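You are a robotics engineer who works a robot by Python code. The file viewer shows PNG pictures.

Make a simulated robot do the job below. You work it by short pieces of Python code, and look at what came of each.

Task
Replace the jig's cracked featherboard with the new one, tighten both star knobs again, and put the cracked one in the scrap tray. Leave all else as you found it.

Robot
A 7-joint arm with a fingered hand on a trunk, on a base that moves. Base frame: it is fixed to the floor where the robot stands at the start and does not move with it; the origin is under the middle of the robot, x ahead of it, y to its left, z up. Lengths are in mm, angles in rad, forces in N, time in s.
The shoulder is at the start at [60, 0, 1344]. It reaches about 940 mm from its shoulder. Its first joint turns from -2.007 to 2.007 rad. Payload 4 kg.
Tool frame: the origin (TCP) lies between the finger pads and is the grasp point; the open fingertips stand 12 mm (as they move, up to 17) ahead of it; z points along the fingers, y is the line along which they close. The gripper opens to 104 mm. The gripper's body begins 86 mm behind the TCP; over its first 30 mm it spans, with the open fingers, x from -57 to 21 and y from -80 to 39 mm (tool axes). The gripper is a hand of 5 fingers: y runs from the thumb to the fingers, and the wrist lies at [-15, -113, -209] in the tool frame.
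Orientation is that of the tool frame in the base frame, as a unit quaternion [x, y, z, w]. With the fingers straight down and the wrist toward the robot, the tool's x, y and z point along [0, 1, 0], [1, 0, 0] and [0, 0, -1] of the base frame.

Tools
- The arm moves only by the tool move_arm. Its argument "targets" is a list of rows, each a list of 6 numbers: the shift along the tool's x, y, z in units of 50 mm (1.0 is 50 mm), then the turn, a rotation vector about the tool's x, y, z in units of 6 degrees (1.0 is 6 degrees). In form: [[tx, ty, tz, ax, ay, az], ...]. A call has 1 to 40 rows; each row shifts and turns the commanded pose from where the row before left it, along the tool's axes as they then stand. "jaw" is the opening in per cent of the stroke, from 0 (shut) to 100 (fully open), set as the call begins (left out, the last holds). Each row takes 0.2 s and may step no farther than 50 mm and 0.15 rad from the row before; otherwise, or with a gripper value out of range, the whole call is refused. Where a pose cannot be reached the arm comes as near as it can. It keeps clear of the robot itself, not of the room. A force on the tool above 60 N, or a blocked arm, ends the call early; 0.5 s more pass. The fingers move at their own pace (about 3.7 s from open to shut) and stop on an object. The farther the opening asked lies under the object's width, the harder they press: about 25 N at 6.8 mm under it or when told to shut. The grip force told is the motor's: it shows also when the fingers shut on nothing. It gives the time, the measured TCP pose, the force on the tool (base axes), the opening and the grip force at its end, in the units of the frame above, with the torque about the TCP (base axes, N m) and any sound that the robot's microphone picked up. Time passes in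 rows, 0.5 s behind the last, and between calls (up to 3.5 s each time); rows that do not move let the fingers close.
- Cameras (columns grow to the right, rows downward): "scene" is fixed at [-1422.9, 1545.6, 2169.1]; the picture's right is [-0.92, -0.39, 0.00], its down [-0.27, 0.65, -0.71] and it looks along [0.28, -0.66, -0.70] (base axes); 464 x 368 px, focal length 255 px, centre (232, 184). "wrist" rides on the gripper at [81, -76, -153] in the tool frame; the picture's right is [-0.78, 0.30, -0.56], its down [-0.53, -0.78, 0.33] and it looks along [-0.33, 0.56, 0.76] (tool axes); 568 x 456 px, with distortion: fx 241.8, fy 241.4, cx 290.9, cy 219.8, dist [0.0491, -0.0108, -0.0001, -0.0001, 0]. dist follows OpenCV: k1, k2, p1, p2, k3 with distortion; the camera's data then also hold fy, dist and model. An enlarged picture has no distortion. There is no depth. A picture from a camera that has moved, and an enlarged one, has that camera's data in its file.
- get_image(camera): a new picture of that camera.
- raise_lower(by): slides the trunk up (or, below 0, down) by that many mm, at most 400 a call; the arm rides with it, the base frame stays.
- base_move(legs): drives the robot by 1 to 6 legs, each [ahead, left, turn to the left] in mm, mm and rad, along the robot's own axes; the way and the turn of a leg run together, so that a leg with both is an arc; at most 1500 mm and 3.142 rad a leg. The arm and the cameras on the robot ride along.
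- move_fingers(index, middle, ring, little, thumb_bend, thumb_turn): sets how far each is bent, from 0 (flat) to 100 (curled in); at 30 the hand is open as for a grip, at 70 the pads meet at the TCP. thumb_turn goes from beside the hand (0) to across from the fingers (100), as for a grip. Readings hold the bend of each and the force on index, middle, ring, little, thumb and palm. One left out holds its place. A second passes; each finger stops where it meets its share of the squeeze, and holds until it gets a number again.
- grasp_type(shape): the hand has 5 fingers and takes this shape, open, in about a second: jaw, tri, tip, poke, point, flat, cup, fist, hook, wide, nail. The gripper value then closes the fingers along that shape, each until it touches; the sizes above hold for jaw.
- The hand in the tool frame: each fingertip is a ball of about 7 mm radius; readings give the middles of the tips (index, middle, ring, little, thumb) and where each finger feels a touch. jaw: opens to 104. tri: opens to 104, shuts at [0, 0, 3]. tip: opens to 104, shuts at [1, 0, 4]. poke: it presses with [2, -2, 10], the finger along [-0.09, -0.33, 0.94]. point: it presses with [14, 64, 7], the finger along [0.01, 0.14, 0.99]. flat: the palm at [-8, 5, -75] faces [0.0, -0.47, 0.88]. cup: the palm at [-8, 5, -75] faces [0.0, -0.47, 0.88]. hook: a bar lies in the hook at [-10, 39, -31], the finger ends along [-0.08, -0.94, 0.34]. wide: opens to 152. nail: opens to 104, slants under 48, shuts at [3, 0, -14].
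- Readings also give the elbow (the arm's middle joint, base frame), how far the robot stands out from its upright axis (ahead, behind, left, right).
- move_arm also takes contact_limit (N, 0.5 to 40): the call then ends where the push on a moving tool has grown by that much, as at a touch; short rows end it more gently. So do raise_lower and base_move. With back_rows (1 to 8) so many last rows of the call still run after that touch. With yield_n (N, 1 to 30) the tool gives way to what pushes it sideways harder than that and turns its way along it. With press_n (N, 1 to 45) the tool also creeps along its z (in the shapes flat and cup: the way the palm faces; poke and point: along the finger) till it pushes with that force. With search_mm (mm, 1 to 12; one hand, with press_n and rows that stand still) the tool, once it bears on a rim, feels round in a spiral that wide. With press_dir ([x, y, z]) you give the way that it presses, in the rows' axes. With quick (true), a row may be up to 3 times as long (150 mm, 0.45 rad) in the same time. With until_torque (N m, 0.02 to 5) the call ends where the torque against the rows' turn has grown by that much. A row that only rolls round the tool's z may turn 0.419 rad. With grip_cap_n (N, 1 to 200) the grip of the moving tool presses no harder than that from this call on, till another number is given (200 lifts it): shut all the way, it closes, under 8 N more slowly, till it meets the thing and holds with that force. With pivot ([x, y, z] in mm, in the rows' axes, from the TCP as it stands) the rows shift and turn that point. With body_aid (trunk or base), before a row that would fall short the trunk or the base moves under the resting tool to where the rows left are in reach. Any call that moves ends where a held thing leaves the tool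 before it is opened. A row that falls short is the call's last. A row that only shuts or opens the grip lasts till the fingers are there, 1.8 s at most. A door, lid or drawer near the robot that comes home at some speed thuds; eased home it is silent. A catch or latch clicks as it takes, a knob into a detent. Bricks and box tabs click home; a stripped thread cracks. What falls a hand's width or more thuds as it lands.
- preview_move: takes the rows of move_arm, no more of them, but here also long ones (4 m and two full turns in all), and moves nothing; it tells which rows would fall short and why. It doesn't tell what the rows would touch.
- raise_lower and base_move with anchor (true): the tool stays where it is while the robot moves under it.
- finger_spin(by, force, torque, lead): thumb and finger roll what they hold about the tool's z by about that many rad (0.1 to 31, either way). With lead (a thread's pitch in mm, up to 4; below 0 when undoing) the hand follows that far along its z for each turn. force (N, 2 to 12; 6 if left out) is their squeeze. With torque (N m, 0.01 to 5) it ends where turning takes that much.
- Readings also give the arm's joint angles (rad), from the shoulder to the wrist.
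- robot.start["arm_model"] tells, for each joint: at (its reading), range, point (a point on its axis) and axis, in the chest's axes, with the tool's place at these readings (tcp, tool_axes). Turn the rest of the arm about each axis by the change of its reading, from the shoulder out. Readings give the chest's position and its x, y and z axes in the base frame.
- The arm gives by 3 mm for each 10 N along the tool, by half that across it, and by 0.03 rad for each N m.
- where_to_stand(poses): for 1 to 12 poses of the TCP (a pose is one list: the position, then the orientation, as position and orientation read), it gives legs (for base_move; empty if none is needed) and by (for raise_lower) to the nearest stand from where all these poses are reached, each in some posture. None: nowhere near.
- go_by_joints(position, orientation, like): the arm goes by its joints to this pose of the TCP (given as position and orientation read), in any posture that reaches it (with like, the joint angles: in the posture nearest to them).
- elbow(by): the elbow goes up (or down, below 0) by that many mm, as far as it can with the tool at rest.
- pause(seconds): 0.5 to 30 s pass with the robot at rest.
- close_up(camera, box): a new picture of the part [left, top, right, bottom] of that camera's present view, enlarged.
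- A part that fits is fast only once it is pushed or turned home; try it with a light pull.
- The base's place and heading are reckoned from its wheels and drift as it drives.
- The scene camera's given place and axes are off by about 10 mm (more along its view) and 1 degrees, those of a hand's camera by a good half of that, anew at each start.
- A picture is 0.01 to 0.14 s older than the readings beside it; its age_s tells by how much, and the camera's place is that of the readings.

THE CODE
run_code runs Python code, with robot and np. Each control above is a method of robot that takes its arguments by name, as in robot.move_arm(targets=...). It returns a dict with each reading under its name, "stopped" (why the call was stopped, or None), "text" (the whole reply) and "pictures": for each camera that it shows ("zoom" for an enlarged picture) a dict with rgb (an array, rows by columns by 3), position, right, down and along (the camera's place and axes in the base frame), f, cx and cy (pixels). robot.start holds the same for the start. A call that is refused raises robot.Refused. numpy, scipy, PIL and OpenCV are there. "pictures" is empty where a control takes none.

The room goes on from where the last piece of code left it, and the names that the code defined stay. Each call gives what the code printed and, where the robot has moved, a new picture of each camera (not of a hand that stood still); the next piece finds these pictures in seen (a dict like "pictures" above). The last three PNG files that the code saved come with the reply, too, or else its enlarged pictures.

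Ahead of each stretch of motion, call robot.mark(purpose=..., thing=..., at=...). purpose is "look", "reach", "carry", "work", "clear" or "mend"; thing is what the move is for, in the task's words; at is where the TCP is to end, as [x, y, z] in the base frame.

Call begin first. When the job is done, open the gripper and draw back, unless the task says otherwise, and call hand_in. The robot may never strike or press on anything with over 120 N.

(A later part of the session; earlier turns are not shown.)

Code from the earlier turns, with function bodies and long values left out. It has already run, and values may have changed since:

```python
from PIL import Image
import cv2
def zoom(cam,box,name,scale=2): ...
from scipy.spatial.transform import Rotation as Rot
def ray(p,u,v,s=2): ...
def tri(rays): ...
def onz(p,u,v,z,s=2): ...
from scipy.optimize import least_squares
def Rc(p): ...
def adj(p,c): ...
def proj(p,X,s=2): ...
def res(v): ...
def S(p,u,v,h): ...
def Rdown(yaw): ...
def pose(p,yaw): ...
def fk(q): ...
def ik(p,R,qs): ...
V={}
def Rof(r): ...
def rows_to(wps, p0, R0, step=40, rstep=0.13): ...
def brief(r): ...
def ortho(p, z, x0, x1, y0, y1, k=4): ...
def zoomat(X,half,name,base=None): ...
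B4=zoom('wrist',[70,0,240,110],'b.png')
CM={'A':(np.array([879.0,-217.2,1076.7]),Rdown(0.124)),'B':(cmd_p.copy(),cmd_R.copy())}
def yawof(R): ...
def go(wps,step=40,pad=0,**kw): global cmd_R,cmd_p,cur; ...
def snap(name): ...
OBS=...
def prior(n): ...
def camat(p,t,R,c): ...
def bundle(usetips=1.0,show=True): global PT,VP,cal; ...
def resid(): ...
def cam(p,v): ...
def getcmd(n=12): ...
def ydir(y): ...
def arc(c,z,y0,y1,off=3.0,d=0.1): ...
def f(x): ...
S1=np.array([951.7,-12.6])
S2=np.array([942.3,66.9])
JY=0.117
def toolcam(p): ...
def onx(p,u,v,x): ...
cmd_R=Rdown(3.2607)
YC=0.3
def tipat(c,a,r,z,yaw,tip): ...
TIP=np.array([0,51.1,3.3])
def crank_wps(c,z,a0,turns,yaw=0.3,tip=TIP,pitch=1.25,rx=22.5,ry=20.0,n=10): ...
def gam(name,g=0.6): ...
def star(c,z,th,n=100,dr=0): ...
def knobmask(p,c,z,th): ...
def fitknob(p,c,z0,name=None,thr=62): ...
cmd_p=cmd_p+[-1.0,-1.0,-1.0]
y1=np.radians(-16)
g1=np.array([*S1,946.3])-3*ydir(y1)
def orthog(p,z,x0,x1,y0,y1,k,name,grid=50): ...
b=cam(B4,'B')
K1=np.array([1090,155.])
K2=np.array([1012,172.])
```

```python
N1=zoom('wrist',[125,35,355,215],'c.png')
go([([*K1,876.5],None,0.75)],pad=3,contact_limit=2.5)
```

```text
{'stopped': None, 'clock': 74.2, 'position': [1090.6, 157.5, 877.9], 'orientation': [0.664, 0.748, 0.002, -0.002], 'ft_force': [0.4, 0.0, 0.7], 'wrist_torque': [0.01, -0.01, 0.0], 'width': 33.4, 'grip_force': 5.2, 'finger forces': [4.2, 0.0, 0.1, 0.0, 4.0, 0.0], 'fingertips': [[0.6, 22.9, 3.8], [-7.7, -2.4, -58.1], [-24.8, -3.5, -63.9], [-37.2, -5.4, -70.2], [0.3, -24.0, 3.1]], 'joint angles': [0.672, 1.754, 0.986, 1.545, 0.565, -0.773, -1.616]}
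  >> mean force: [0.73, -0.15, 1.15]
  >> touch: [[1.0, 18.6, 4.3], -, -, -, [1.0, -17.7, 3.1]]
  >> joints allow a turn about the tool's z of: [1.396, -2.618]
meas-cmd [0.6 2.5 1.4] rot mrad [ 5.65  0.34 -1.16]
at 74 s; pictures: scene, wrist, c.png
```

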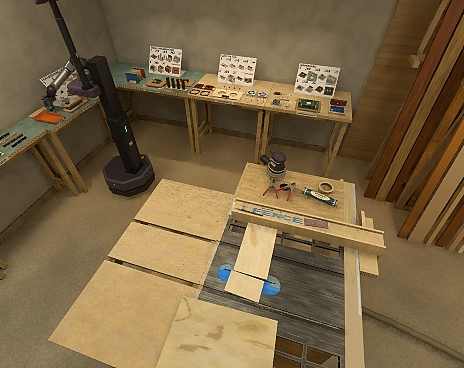

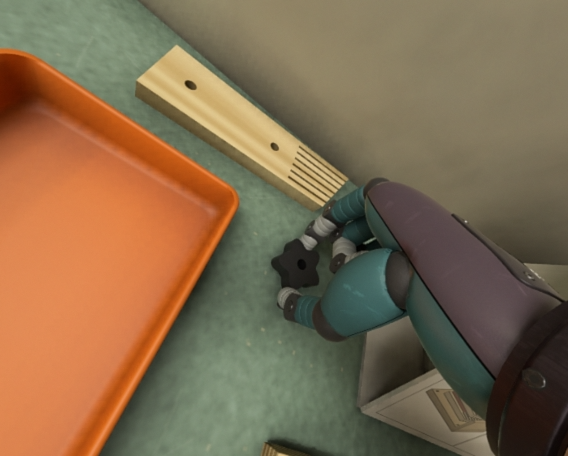

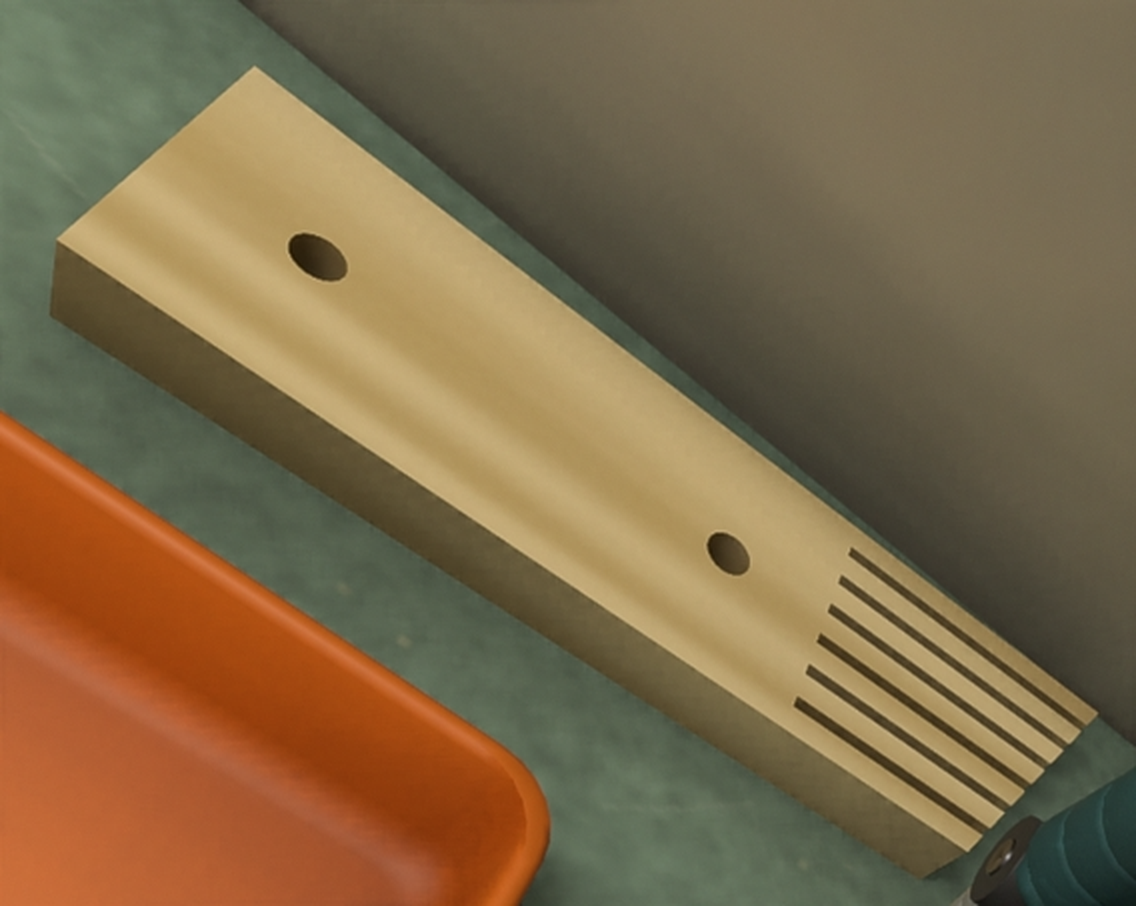

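```python
robot.mark(purpose='clear',thing='star knob nearer the fence',at=[1090,155,905])
go([],pad=1,jaw=52)
snap('K1o');J2=zoom('wrist',[255,225,345,315],'b.png');gam('b.png')
cmd_p=cmd_p+[0,1.0,0.5]
a2=np.radians(25)
e=tipat(S2,a2,22,938.5,YC,TIP)
robot.mark(purpose='reach',thing='second star knob',at=e.tolist())
go([([1089,155,905],None,15),([1055,140,960],Rdown(0.15)),([1000,105,975],Rdown(0.22)),(e+[5,3,28],Rdown(YC)),(e+[0,0,17],None)],jaw=85)
go([(e,None,9)],contact_limit=5)
snap('E');E1=zoomat([*S2,940],40,'a.png',V['E']);fitknob(cam(E1,'E'),S2,944,'a.png')
robot.mark(purpose='work',thing='second star knob',at=(e+[0,0,4]).tolist())
go(crank_wps(S2,938.5,a2,0.05,n=40),pad=2)
snap('E');E1=zoomat([*S2,940],40,'c.png',V['E']);fitknob(cam(E1,'E'),S2,944,'c.png')
```

```text
{'stopped': None, 'clock': 75.6, 'position': [1090.6, 157.3, 877.5], 'orientation': [0.664, 0.748, 0.001, -0.002], 'ft_force': [-0.7, -0.2, 0.0], 'wrist_torque': [0.01, -0.03, -0.02], 'width': 54.3, 'grip_force': 0.1, 'finger forces': [0.0, 0.1, 0.0, 0.0, 0.0, 0.0], 'fingertips': [[0.5, 33.9, 3.7], [-9.2, -4.4, -48.3], [-24.9, -7.1, -55.8], [-36.5, -7.9, -62.1], [0.0, -34.6, 3.5]], 'joint angles': [0.672, 1.754, 0.986, 1.543, 0.565, -0.773, -1.616]}
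  >> mean force: [0.06, -0.06, 0.4]
  >> joints allow a turn about the tool's z of: [1.396, -2.618]
meas-cmd [0.6 2.3 1. ] rot mrad [ 4.15  1.67 -1.16]
cam tcp [1089.05  157.28  877.62] -cmd [-0.95  2.28  1.12] rot mrad [ 4.92 -1.96 -4.19] yaw 0.1158
{'stopped': None, 'clock': 78.2, 'position': [916.0, 60.9, 961.0], 'orientation': [0.592, 0.806, -0.002, 0.0], 'ft_force': [-0.9, 0.3, -0.2], 'wrist_torque': [0.01, 0.03, -0.02], 'width': 87.2, 'grip_force': 0.1, 'finger forces': [0.1, 0.0, 0.0, 0.1, 0.0, 0.0], 'fingertips': [[-0.1, 50.6, 3.4], [-9.2, -4.4, -48.3], [-24.9, -7.1, -55.8], [-36.5, -7.9, -62.1], [0.5, -51.7, 3.4]], 'joint angles': [1.216, 1.525, 0.876, 2.224, 0.356, -0.756, -1.682]}
  >> joints allow a turn about the tool's z of: [0.873, -3.84]
meas-cmd [ 2.58 -0.2   2.2 ] rot mrad [-3.22  2.37  3.79]
{'stopped': None, 'clock': 79.4, 'position': [912.8, 62.4, 942.9], 'orientation': [0.592, 0.806, -0.002, -0.001], 'ft_force': [0.1, 0.6, -0.6], 'wrist_torque': [-0.01, 0.0, 0.01], 'width': 87.2, 'grip_force': 0.0, 'finger forces': [0.0, 0.0, 0.0, 0.0, 0.1, 0.0], 'fingertips': [[-0.1, 50.6, 3.4], [-9.2, -4.4, -48.3], [-24.9, -7.1, -55.8], [-36.5, -7.9, -62.1], [0.5, -51.7, 3.4]], 'joint angles': [1.211, 1.573, 0.845, 2.194, 0.305, -0.759, -1.672]}
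  >> joints allow a turn about the tool's z of: [0.873, -3.84]
meas-cmd [-0.62  1.3   1.1 ] rot mrad [-2.03  3.98  3.79]
cam tcp [912.55  59.95 942.49] -cmd [-0.87 -1.15  0.69] rot mrad [ 0.29  0.99 -0.75] yaw 0.2992
knob top z 942.65 lobe 60.6
{'stopped': None, 'clock': 80.8, 'position': [910.5, 64.5, 942.3], 'orientation': [0.595, 0.804, -0.002, -0.001], 'ft_force': [2.6, -1.3, -1.3], 'wrist_torque': [-0.01, 0.03, -0.05], 'width': 86.9, 'grip_force': 0.1, 'finger forces': [3.1, 0.0, 0.1, 0.0, 0.1, 0.0], 'fingertips': [[0.2, 52.8, 3.3], [-9.2, -4.4, -48.3], [-24.9, -7.1, -55.8], [-36.5, -7.9, -62.1], [0.5, -51.7, 3.4]], 'joint angles': [1.208, 1.583, 0.843, 2.208, 0.291, -0.785, -1.662]}
  >> mean force: [2.4, -0.89, -0.14]
  >> touch: [[0.8, 47.6, -0.5], -, -, -, -]
  >> joints allow a turn about the tool's z of: [0.698, -4.014]
meas-cmd [ 2.71 -1.98  0.44] rot mrad [-2.03  3.98 -3.41]
cam tcp [908.91  65.65 941.08] -cmd [ 1.13 -0.83 -0.78] rot mrad [-1.57 -0.98 -5.04] yaw 0.295
knob top z 942.35 lobe 66.0
at 81 s; pictures: scene, wrist, b.png, a.png, c.png
```

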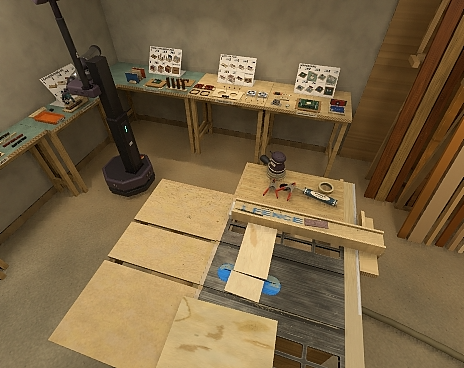

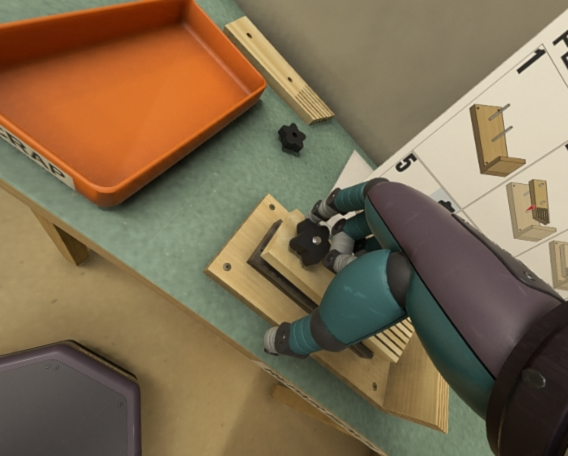

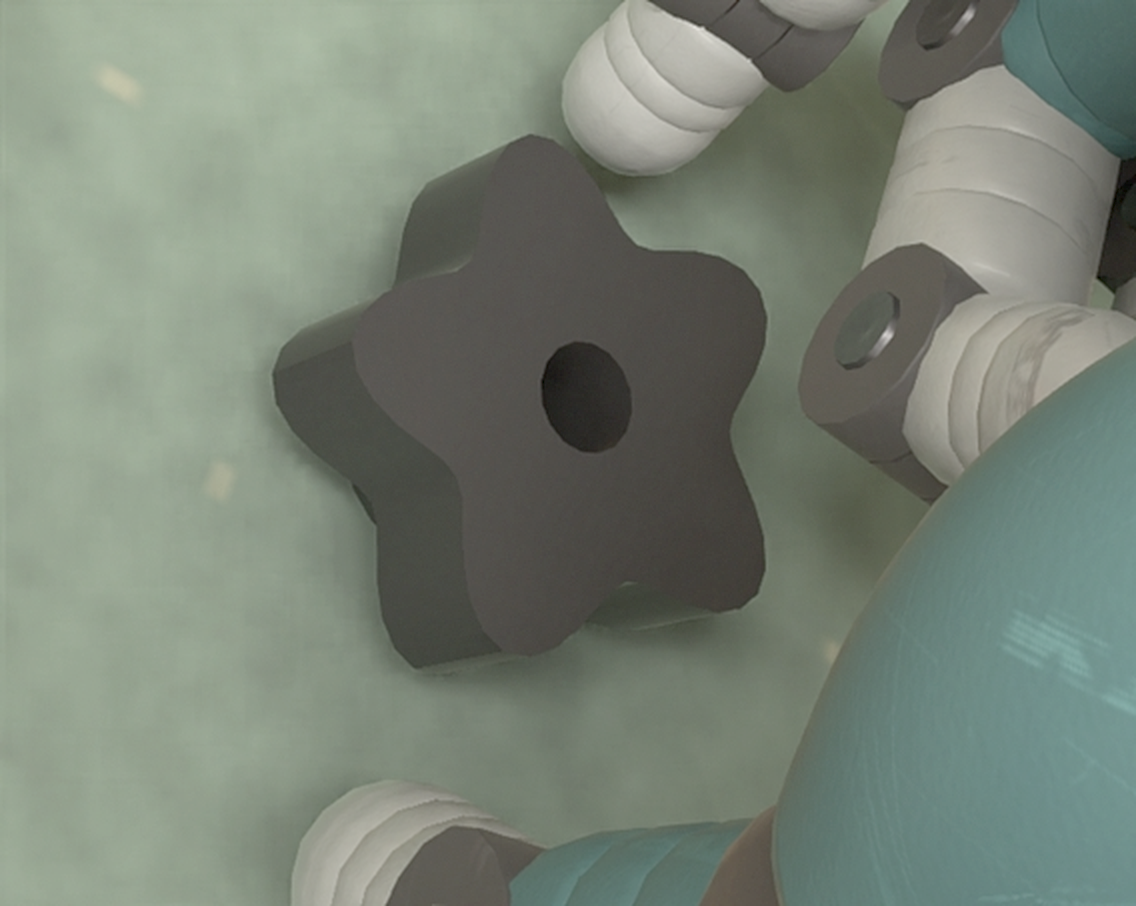

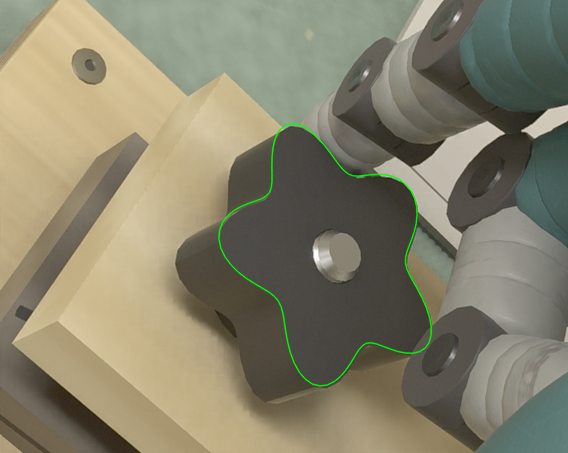

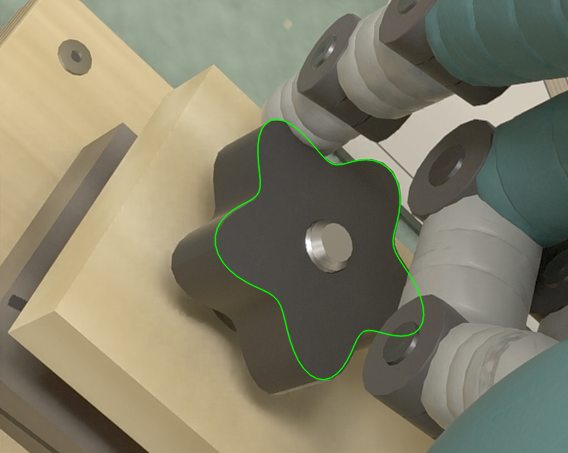

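```python
go(crank_wps(S2,938.3,a2+0.05*2*np.pi,2.95,pitch=1.0))
snap('E');E1=zoomat([*S2,942],35,'a.png',V['E']);fitknob(cam(E1,'E'),S2,946);gam('a.png')
go(crank_wps(S2,941.25,a2,1.94,pitch=0.7))
snap('F');F1=zoomat([*S2,942],35,'b.png',V['F']);kz,kt=fitknob(cam(F1,'F'),S2,946);gam('b.png')
```

```text
{'stopped': None, 'clock': 87.8, 'position': [911.7, 59.0, 945.7], 'orientation': [0.594, 0.804, -0.001, 0.0], 'ft_force': [3.0, -1.6, 1.3], 'wrist_torque': [0.0, -0.04, -0.09], 'width': 89.9, 'grip_force': 0.0, 'finger forces': [2.2, 0.0, 0.0, 0.0, 0.1, 0.0], 'fingertips': [[-1.9, 58.8, 1.3], [-9.2, -4.4, -48.3], [-24.9, -7.1, -55.8], [-36.5, -7.9, -62.1], [0.5, -51.7, 3.4]], 'joint angles': [1.197, 1.541, 0.827, 2.206, 0.284, -0.754, -1.623]}
  >> touch: [[-0.1, 51.3, -1.2], -, -, -, -]
  >> joints allow a turn about the tool's z of: [0.873, -3.84]
meas-cmd [ 0.19 -1.58  1.15] rot mrad [-1.61  1.19 -1.8 ]
cam tcp [911.27  58.23 944.33] -cmd [-0.24 -2.35 -0.22] rot mrad [-2.14 -0.07 -3.31] yaw 0.2967
knob top z 947.15 lobe 32.0
{'stopped': None, 'clock': 92.2, 'position': [914.3, 50.8, 947.9], 'orientation': [0.593, 0.805, -0.001, 0.0], 'ft_force': [-0.1, -0.3, 0.8], 'wrist_torque': [-0.02, 0.01, -0.01], 'width': 86.4, 'grip_force': 0.0, 'finger forces': [0.5, 0.0, 0.1, 0.1, 0.1, 0.1], 'fingertips': [[0.2, 52.6, 3.6], [-9.2, -4.4, -48.3], [-24.9, -7.1, -55.8], [-36.5, -7.9, -62.1], [0.5, -51.7, 3.4]], 'joint angles': [1.199, 1.513, 0.813, 2.197, 0.278, -0.716, -1.604]}
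  >> touch: [[1.1, 46.3, -2.3], -, -, -, -]
  >> joints allow a turn about the tool's z of: [1.047, -3.84]
meas-cmd [ 0.68 -1.62  1.99] rot mrad [-1.61  1.19  1.  ]
cam tcp [913.44  51.95 946.94] -cmd [-0.18 -0.46  1.03] rot mrad [-0.79 -1.03 -1.07] yaw 0.2989
knob top z 949.70 lobe 36.0
at 92 s; pictures: scene, wrist, a.png, b.png
```

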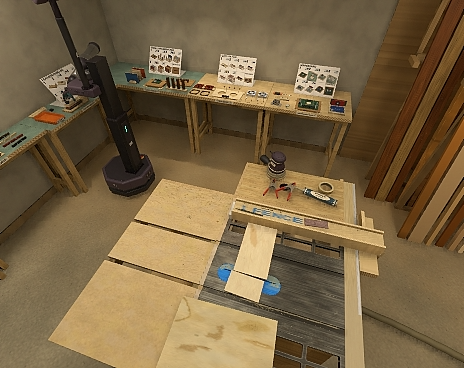

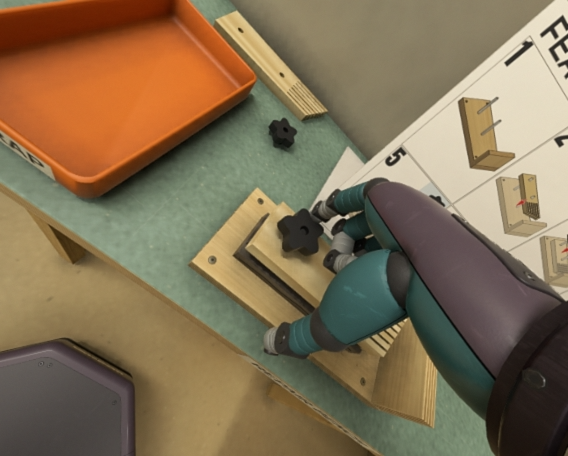

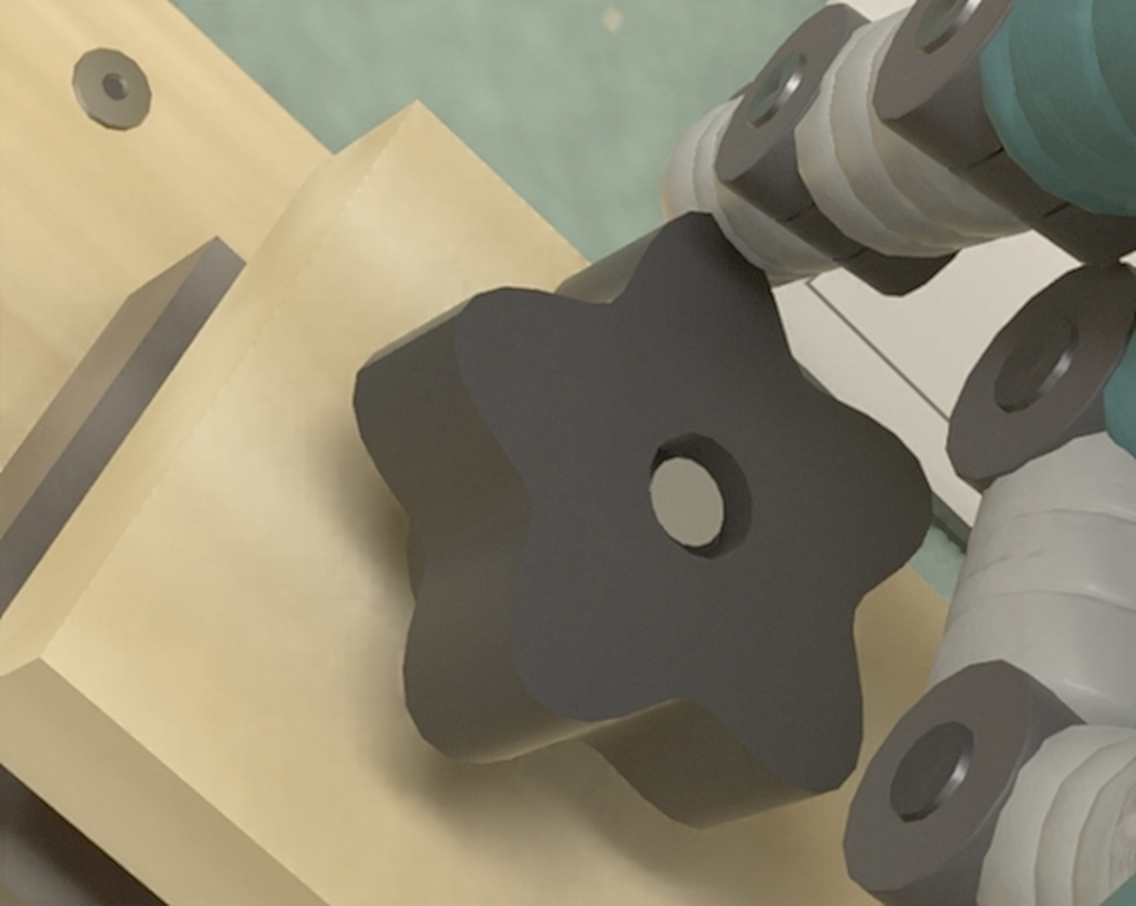

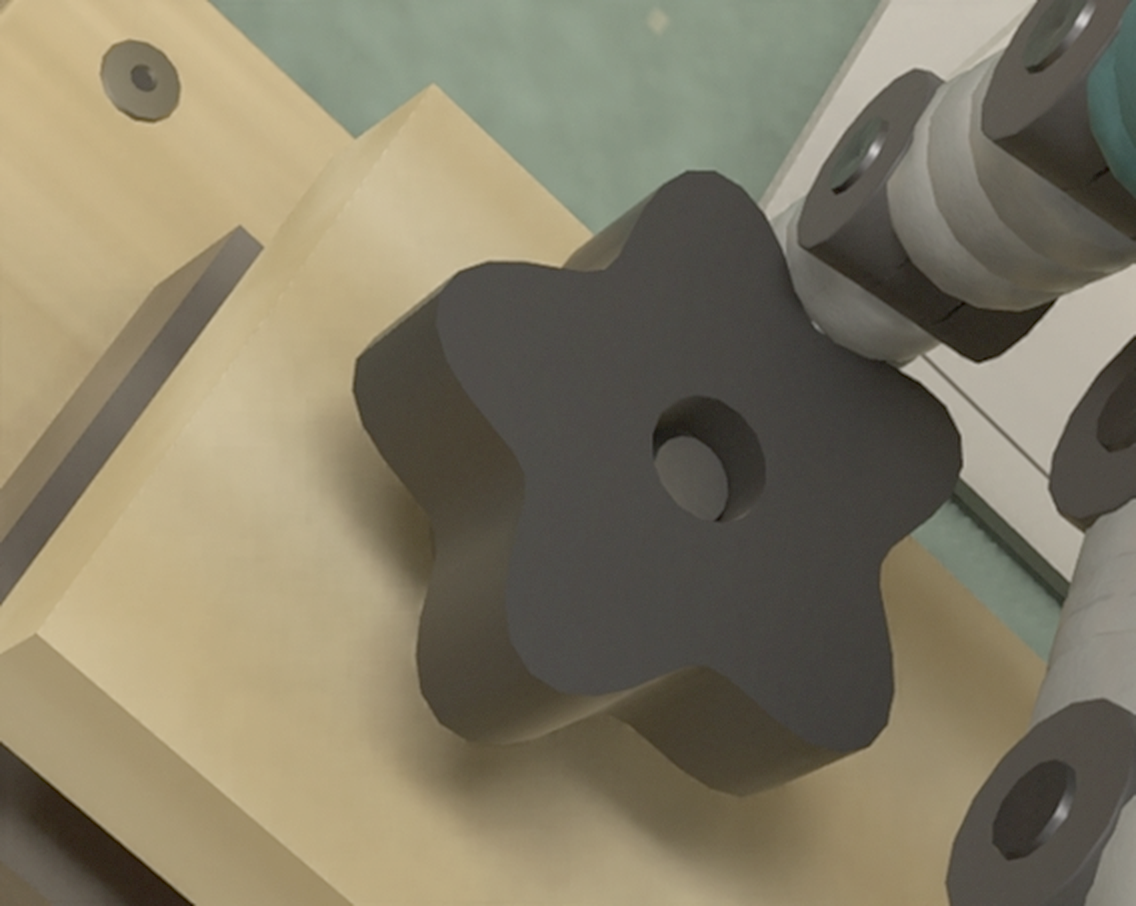

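```python
y2=0.0;g2=np.array([*S2,946.0])-3*ydir(y2)
robot.mark(purpose='reach',thing='second star knob',at=g2.tolist())
go([(g2,Rdown(y2),12)],jaw=45)
go([],pad=1,jaw=0,grip_cap_n=12)
snap('H2');H2=zoom('wrist',[255,225,345,315],'a.png');gam('a.png')
robot.mark(purpose='carry',thing='second star knob',at=[1012,172,877])
go([(g2+[0,0,8],None,3),(g2+[0,0,24],None,5)],contact_limit=5)
snap('I2');I2=zoom('wrist',[255,225,345,315],'b.png');gam('b.png')
```

```text
{'stopped': None, 'clock': 93.3, 'position': [938.6, 66.1, 946.6], 'orientation': [0.708, 0.706, -0.001, -0.005], 'ft_force': [0.6, -0.7, -0.5], 'wrist_torque': [0.02, 0.0, 0.03], 'width': 53.5, 'grip_force': 5.0, 'finger forces': [0.0, 0.1, 0.0, 0.1, 0.1, 0.0], 'fingertips': [[0.0, 33.1, 4.0], [-9.0, -3.7, -47.6], [-24.9, -7.1, -55.8], [-35.7, -7.9, -60.6], [0.3, -32.4, 3.2]], 'joint angles': [1.108, 1.627, 0.915, 2.164, 0.379, -1.03, -1.445]}
  >> joints allow a turn about the tool's z of: [0.698, -4.014]
meas-cmd [-0.7 -0.8  0.6] rot mrad [ 5.66  8.49 -2.83]
{'stopped': None, 'clock': 95.2, 'position': [939.1, 66.1, 946.6], 'orientation': [0.707, 0.707, -0.001, -0.005], 'ft_force': [0.2, 0.4, 0.4], 'wrist_torque': [0.0, -0.03, -0.01], 'width': 30.7, 'grip_force': 12.1, 'finger forces': [10.7, 0.0, 0.0, 0.1, 10.0, 0.0], 'fingertips': [[0.2, 22.4, 3.4], [-7.9, -3.8, -54.0], [-24.4, -6.6, -62.0], [-35.9, -8.2, -67.9], [0.7, -23.1, 3.1]], 'joint angles': [1.108, 1.627, 0.915, 2.162, 0.377, -1.03, -1.445]}
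  >> mean force: [0.1, 0.04, 0.21]
  >> touch: [[0.9, 17.1, 3.4], -, -, -, [1.2, -17.7, 3.7]]
  >> joints allow a turn about the tool's z of: [0.698, -4.014]
meas-cmd [-0.2 -0.8  0.6] rot mrad [5.66 8.49 0.  ]
cam tcp [938.98  66.2  945.13] -cmd [-0.32 -0.7  -0.87] rot mrad [ 3.4   5.17 -1.58] yaw -0.0016
{'stopped': None, 'clock': 97.1, 'position': [940.1, 66.1, 970.9], 'orientation': [0.707, 0.707, -0.002, -0.004], 'ft_force': [-0.3, -0.2, -0.7], 'wrist_torque': [0.02, 0.0, -0.01], 'width': 30.6, 'grip_force': 11.7, 'finger forces': [10.7, 0.0, 0.1, 0.0, 10.6, 0.1], 'fingertips': [[1.1, 21.5, 3.8], [-7.4, -3.6, -57.7], [-25.4, -4.9, -64.5], [-36.5, -4.9, -70.8], [1.1, -23.0, 2.6]], 'joint angles': [1.114, 1.573, 0.962, 2.201, 0.445, -1.037, -1.461]}
  >> touch: [[1.3, 16.8, 3.9], -, -, -, [0.7, -17.6, 3.6]]
  >> joints allow a turn about the tool's z of: [1.047, -4.189]
meas-cmd [ 0.8 -0.8  0.9] rot mrad [2.83 8.49 0.  ]
cam tcp [938.54  66.26 970.09] -cmd [-0.76 -0.64  0.09] rot mrad [ 3.29  5.92 -3.18] yaw -0.0032
at 97 s; pictures: scene, wrist, a.png, b.png
```

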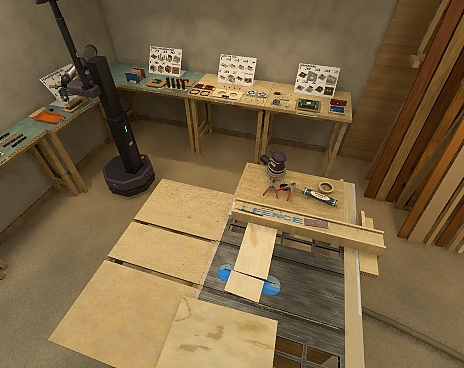

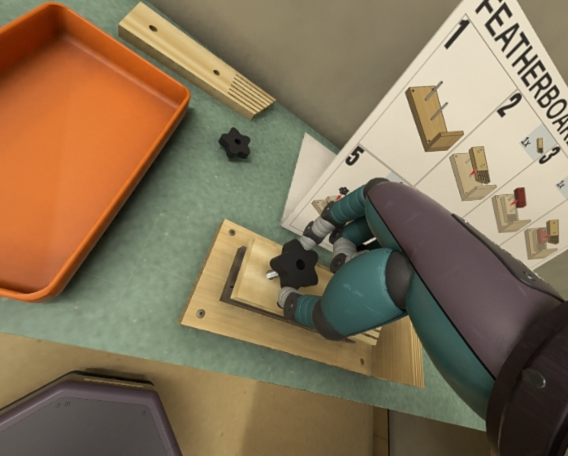

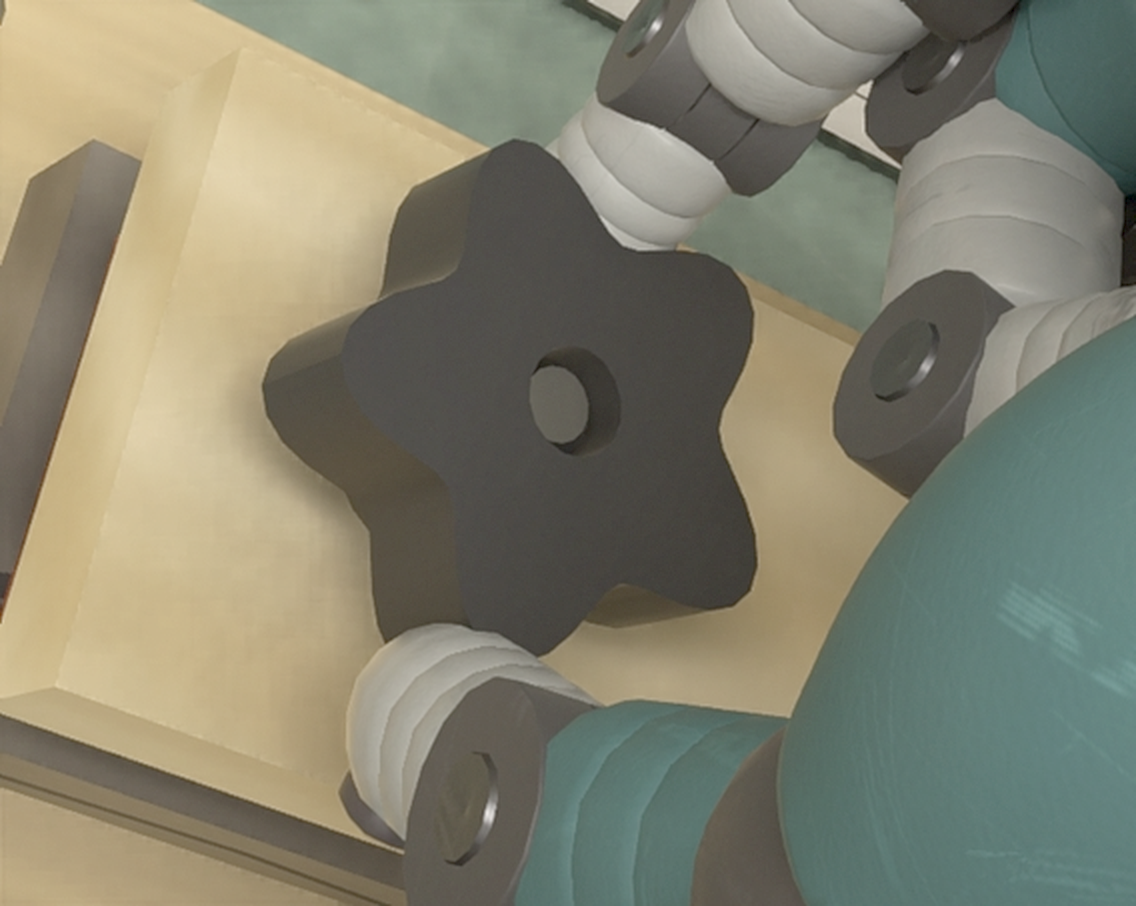

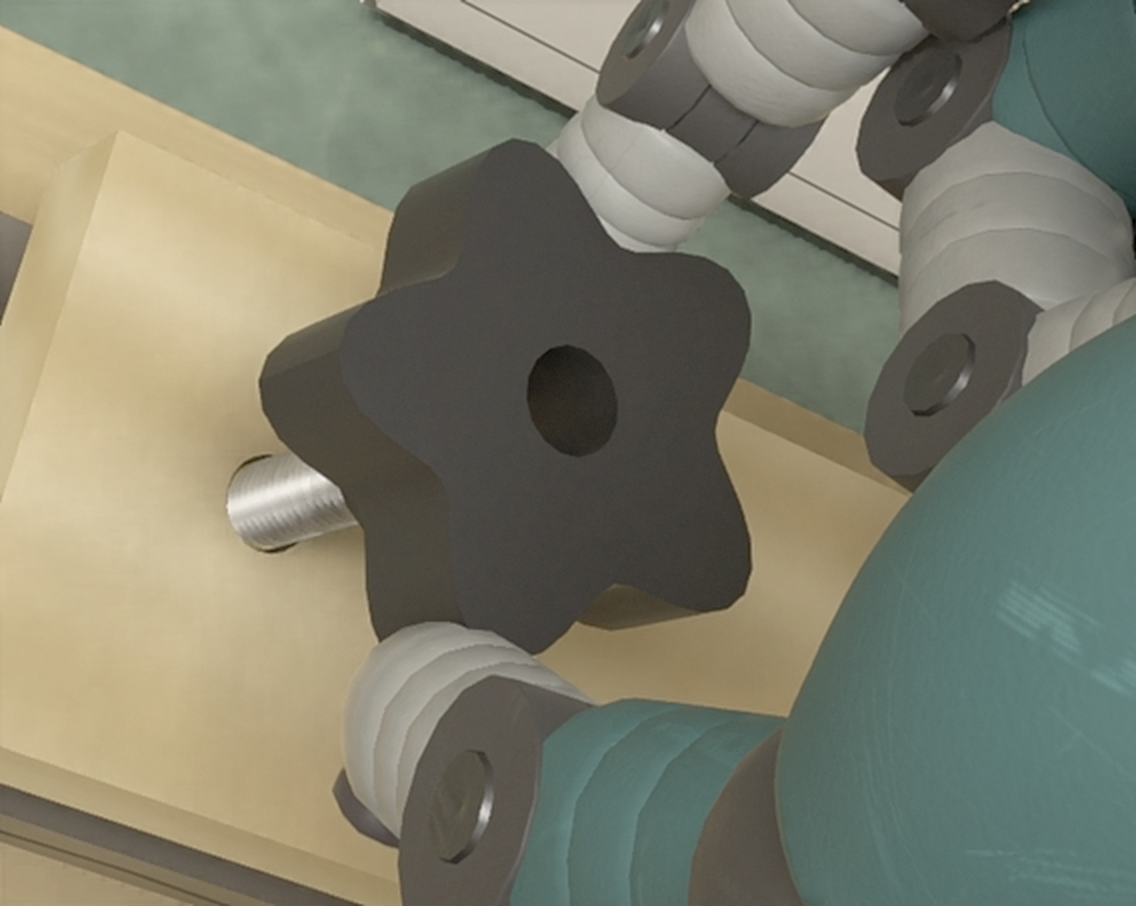

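```python
go([([950,85,976],None,25),([995,150,955],Rdown(0.08)),([*K2,915],Rdown(0.12)),([*K2,886],None,20)])
go([([*K2,877.0],None,1.5)],pad=2,contact_limit=3)
```

```text
{'stopped': None, 'clock': 99.2, 'position': [1013.5, 172.3, 887.8], 'orientation': [0.662, 0.749, 0.0, -0.002], 'ft_force': [0.7, 0.3, 0.2], 'wrist_torque': [0.02, 0.0, 0.03], 'width': 29.0, 'grip_force': 5.9, 'finger forces': [5.2, 0.1, 0.0, 0.0, 4.6, 0.1], 'fingertips': [[-0.4, 21.8, 4.3], [-7.4, -3.6, -57.7], [-24.6, -4.3, -66.5], [-36.5, -4.9, -70.8], [0.9, -24.2, 3.3]], 'joint angles': [0.737, 1.773, 0.967, 1.796, 0.431, -0.958, -1.492]}
  >> touch: [[-1.3, 16.9, 4.9], -, -, -, [1.6, -18.1, 2.9]]
  >> joints allow a turn about the tool's z of: [0.524, -3.665]
meas-cmd [1.5 0.3 1.8] rot mrad [2.65 2.99 3.16]
{'stopped': None, 'clock': 101.5, 'position': [1012.2, 172.0, 877.7], 'orientation': [0.662, 0.749, 0.0, -0.002], 'ft_force': [0.2, 0.5, 0.1], 'wrist_torque': [0.04, 0.0, 0.0], 'width': 32.5, 'grip_force': 7.3, 'finger forces': [6.2, 0.0, 0.0, 0.1, 6.0, 0.0], 'fingertips': [[0.8, 22.5, 4.8], [-7.4, -3.6, -57.7], [-24.1, -3.8, -65.3], [-36.9, -4.7, -69.7], [-0.4, -24.3, 2.4]], 'joint angles': [0.738, 1.799, 0.962, 1.778, 0.41, -0.955, -1.494]}
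  >> mean force: [0.12, -0.11, -0.12]
  >> touch: [[1.0, 16.8, 4.0], -, -, -, [1.4, -19.5, 2.4]]
  >> joints allow a turn about the tool's z of: [0.349, -3.665]
meas-cmd [0.2 0.  0.7] rot mrad [2.65 2.99 3.16]
at 101 s; pictures: scene, wrist
```

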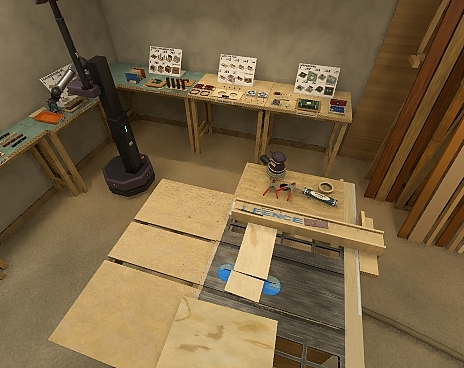

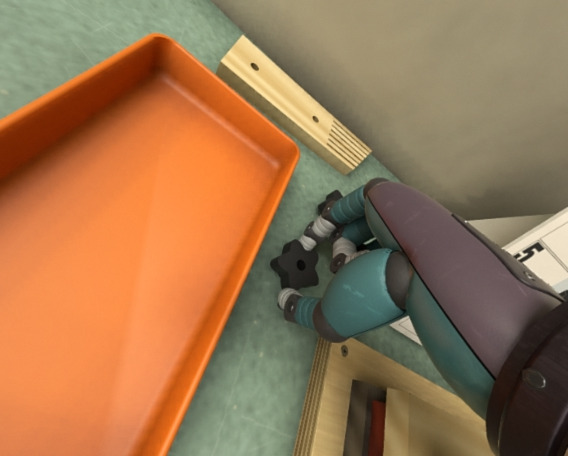

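```python
go([([*K2,875.3],None,1.0)],pad=2,contact_limit=3)
robot.mark(purpose='clear',thing='second star knob',at=[1012,172,905])
go([],pad=1,jaw=52)
snap('K2o');J3=zoom('wrist',[255,225,345,315],'b.png');gam('b.png')
MID=(S1+S2)/2
def xdir(y): return np.array([-np.sin(y),np.cos(y),0])
GB=np.array([*MID,0])-15*xdir(JY)
robot.mark(purpose='reach',thing='upper (sound) featherboard',at=[GB[0],GB[1],922])
go([([1012,172,905],None,15),([1000,150,955],None),([970,90,980],Rdown(JY))],jaw=80)
cur=robot.grasp_type(shape='tri');brief(cur)
go([(GB+[3,10,972],None),(GB+[0,0,950],None,22)],jaw=76)
snap('T');T1=zoom('wrist',[170,180,400,365],'a.png')
```

```text
{'stopped': "stopped in row 4: the force on the tool changed by as much as was asked; the commanded pose now lies on the row's line, as far along as the tool got", 'clock': 102.9, 'position': [1012.2, 171.6, 877.2], 'orientation': [0.662, 0.749, 0.0, -0.002], 'ft_force': [-0.5, -0.4, 0.7], 'wrist_torque': [0.02, 0.03, 0.04], 'width': 30.9, 'grip_force': 11.0, 'finger forces': [10.2, 0.1, 0.0, 0.0, 10.0, 0.0], 'fingertips': [[0.2, 20.5, 4.5], [-7.4, -3.6, -57.7], [-25.0, -5.0, -66.1], [-36.9, -4.7, -69.7], [0.1, -23.6, 2.7]], 'joint angles': [0.738, 1.799, 0.96, 1.778, 0.41, -0.953, -1.494]}
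  >> mean force: [0.44, 0.27, 2.8]
  >> touch: [[0.1, 17.2, 3.8], -, -, -, [1.1, -18.0, 3.6]]
  >> joints allow a turn about the tool's z of: [0.349, -3.491]
  >> stopped in row 4: the force on the tool changed by as much as was asked; the commanded pose now lies on the row's line, as far along as the tool got
meas-cmd [ 0.2 -0.4  1.9] rot mrad [2.65 2.99 3.16]
{'stopped': None, 'clock': 104.5, 'position': [1012.5, 172.2, 878.5], 'orientation': [0.662, 0.749, 0.0, -0.002], 'ft_force': [-0.5, -0.2, 0.2], 'wrist_torque': [0.02, -0.02, 0.0], 'width': 54.6, 'grip_force': 0.1, 'finger forces': [0.0, 0.0, 0.1, 0.0, 0.0, 0.0], 'fingertips': [[-0.5, 34.2, 4.1], [-7.9, -4.2, -47.7], [-25.8, -6.7, -56.2], [-37.2, -7.0, -62.9], [0.3, -35.1, 2.9]], 'joint angles': [0.738, 1.799, 0.96, 1.777, 0.408, -0.953, -1.492]}
  >> mean force: [0.03, 0.02, 0.28]
  >> joints allow a turn about the tool's z of: [0.349, -3.491]
meas-cmd [0.5 0.2 3.2] rot mrad [2.65 2.99 3.16]
cam tcp [1011.77  172.06  876.71] -cmd [-0.23  0.06  1.41] rot mrad [-0.43  1.41  0.56] yaw 0.1206
{'stopped': None, 'clock': 106.4, 'position': [971.9, 88.7, 983.6], 'orientation': [0.662, 0.749, 0.0, -0.003], 'ft_force': [0.3, 0.0, 0.0], 'wrist_torque': [-0.02, 0.02, 0.03], 'width': 82.7, 'grip_force': 0.1, 'finger forces': [0.0, 0.0, 0.0, 0.0, 0.1, 0.1], 'fingertips': [[-0.1, 47.1, 4.7], [-7.9, -4.2, -47.7], [-25.8, -6.7, -56.2], [-35.6, -9.2, -61.7], [-0.6, -50.2, 2.5]], 'joint angles': [1.038, 1.513, 1.012, 2.126, 0.552, -0.92, -1.574]}
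  >> joints allow a turn about the tool's z of: [3.316, -3.84]
meas-cmd [ 1.9 -1.3  3.6] rot mrad [3.99 4.49 6.16]
{'stopped': None, 'clock': 107.3, 'position': [971.7, 88.5, 983.1], 'orientation': [0.662, 0.749, 0.0, -0.002], 'ft_force': [-0.3, 0.8, -0.7], 'wrist_torque': [0.01, -0.05, 0.0], 'width': 97.3, 'grip_force': 0.1, 'finger forces': [0.0, 0.0, 0.1, 0.0, 0.0, 0.0], 'fingertips': [[8.3, 57.8, 3.2], [-9.0, 52.8, 5.4], [-25.8, -6.7, -56.2], [-35.6, -9.2, -61.7], [-0.4, -58.9, 2.3]], 'joint angles': [1.038, 1.513, 1.011, 2.126, 0.55, -0.92, -1.574]}
{'stopped': None, 'clock': 108.7, 'position': [949.3, 10.0, 953.3], 'orientation': [0.662, 0.749, 0.0, -0.002], 'ft_force': [-0.3, -0.3, 0.6], 'wrist_torque': [0.0, -0.01, -0.05], 'width': 79.4, 'grip_force': 0.1, 'finger forces': [0.1, 0.0, 0.0, 0.0, 0.0, 0.0], 'fingertips': [[8.4, 45.3, 3.7], [-8.9, 45.7, 4.5], [-25.4, -7.3, -54.9], [-36.7, -8.6, -62.1], [-0.3, -46.9, 3.0]], 'joint angles': [1.255, 1.52, 0.888, 2.117, 0.407, -0.74, -1.632]}
  >> joints allow a turn about the tool's z of: [1.222, -3.84]
meas-cmd [ 0.55 -2.25  3.3 ] rot mrad [2.66 2.99 6.16]
cam tcp [950.14  12.33 951.94] -cmd [1.39 0.08 1.94] rot mrad [2.58 2.08 6.  ] yaw 0.123
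at 109 s; pictures: scene, wrist, b.png, a.png
```

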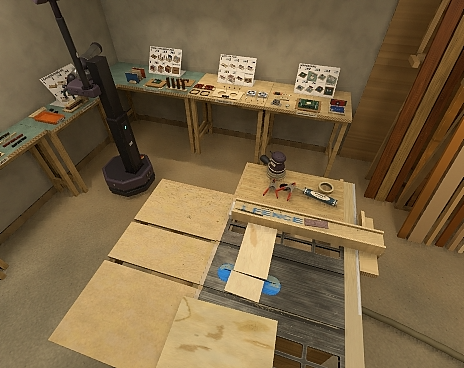

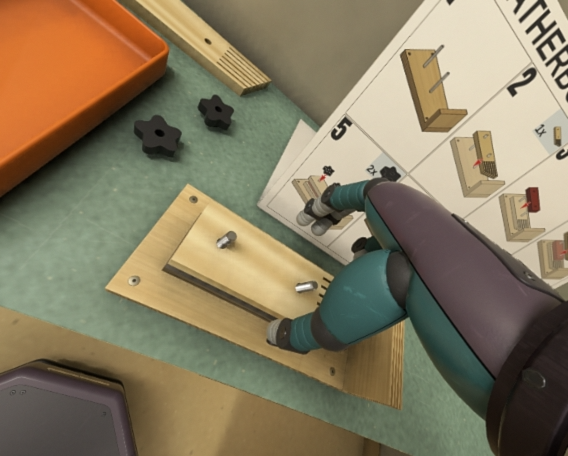

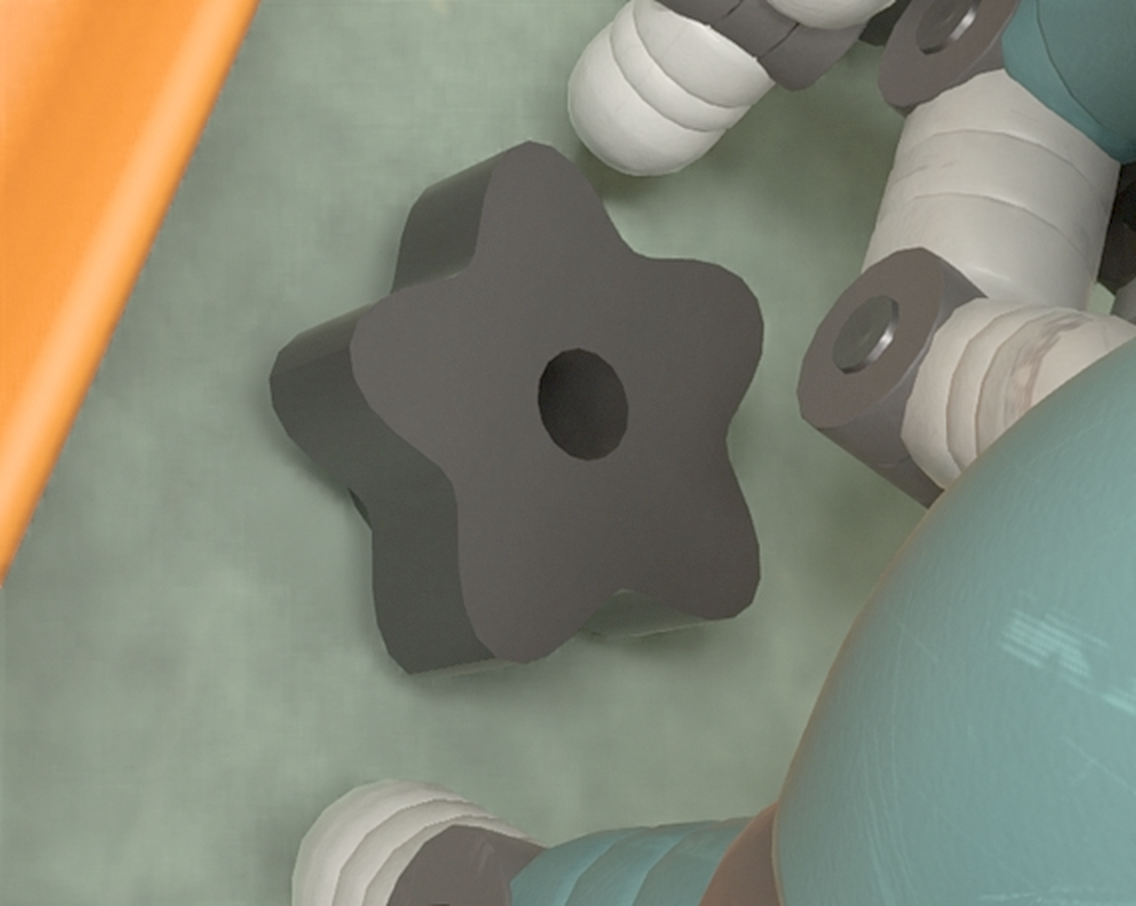

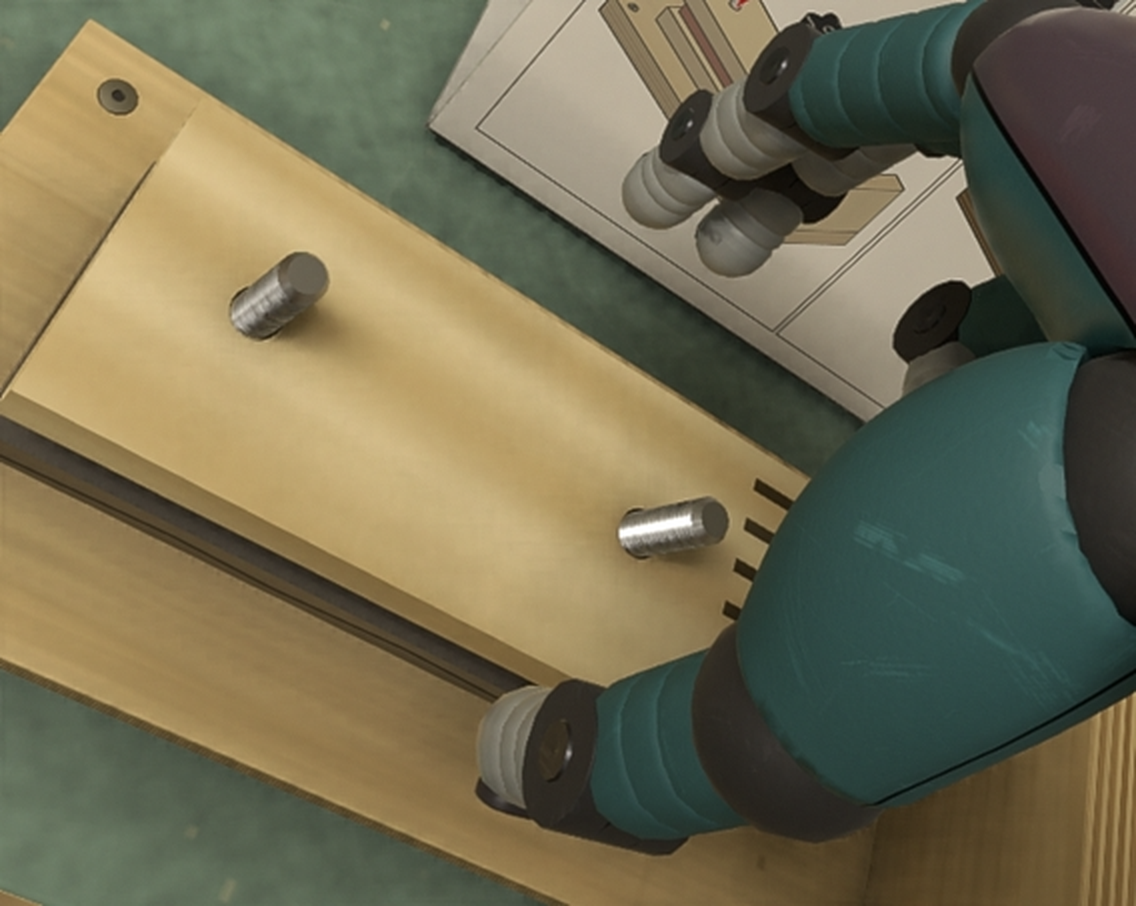

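```python
def pnp(v,obs):
    t0,R0=prior(v)
    def f(d):
        t=t0+d[3:];R=Rot.from_rotvec(d[:3]).as_matrix()@R0
        return np.r_[np.concatenate([(proj(camat(p,t,R,cal),PT[n])-[a+.5,b+.5])/1.2 for n,p,a,b in obs]),d/([.0015]*3+[.8]*3)]
    s=least_squares(f,np.zeros(6),x_scale=[1e-3]*3+[1]*3);d=s.x
    VP[v]=(t0+d[3:],Rot.from_rotvec(d[:3]).as_matrix()@R0)
    print('pnp',v,VP[v][0],'yaw %.4f'%yawof(VP[v][1]),'corr',d[:3]*1000,d[3:],'res',np.round(s.fun[:-6]*1.2,1))
    return VP[v]
cmd_p=cmd_p+[0.7,-0.7,2.2];cmd_R=Rot.from_rotvec([0.0022,0.0025,0.003]).as_matrix()@cmd_R;CM['T']=(cmd_p.copy(),cmd_R.copy())
ob=[('s1',T1,713,521),('s2',T1,308,274),('BL',T1,118,96),('cBL',T1,477,128),('c1',T1,777,332)]
pnp('T',ob)
for n,p,a,b in ob: OBS[n].append(('T',p,a,b))
bundle(1,False);print(PT['s1'],PT['s2'],np.arctan2(*(PT['s2']-PT['s1'])[:2]*[-1,1]))
print('ring DIP',onx(T1,929,314,-18))
n=cam(N1,'K1');b=cam(B4,'B')
for q1,q2 in [((318,257),(188,80)),((728,553),(576,373)),((968,851),(792,642)),((1099,714),(995,598))]: print(tri([ray(n,*q1),ray(b,*q2)]))
print([onz(n,*q,876) for q in [(318,257),(728,553),(255,66),(57,240),(968,851),(1099,714),(288,248),(347,266)]],tri([ray(n,50,314),(onz(n,57,240,876),np.array([0,0,1.]))]))
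```

```text
pnp T [950.18  11.04 952.37] yaw 0.1229 corr [-0.8   0.57 -0.22] [ 0.54 -0.25 -0.11] res [ 0.9 -1.9 -1.   0.8  0.8 -0.4 -0.7  0.6  0.2  1.3]
cost 48.7 n 204 max 2.3 cal [-0.21  0.06  0.16] [ 7.52 -0.2  -1.24] sd [0.12 0.09 0.14] [0.51 0.54 1.07]
[951.53 -12.4  945.67] [942.16  67.11 945.83] 0.11725356756169697
ring DIP [-18.    22.35 -41.06]
(array([1160.42,  305.37,  878.26]), [0.45, 0.45])
(array([1175.72,  227.97,  876.95]), [0.52, 0.52])
(array([1159.29,  159.13,  877.15]), [0.25, 0.25])
(array([1218.92,  143.63,  876.7 ]), [0.37, 0.37])
[array([1162.05,  306.27,  876.  ]), array([1175.98,  227.93,  876.  ]), array([1185.21,  335.56,  876.  ]), array([1130.16,  325.77,  876.  ]), array([1160.08,  158.67,  876.  ]), array([1219.26,  143.36,  876.  ]), array([1159.09,  309.65,  876.  ]), array([1164.94,  302.88,  876.  ])] (array([1130.17,  325.76,  861.51]), [0.01, 0.01])
at 109 s; pictures: none, as the robot has not moved
```

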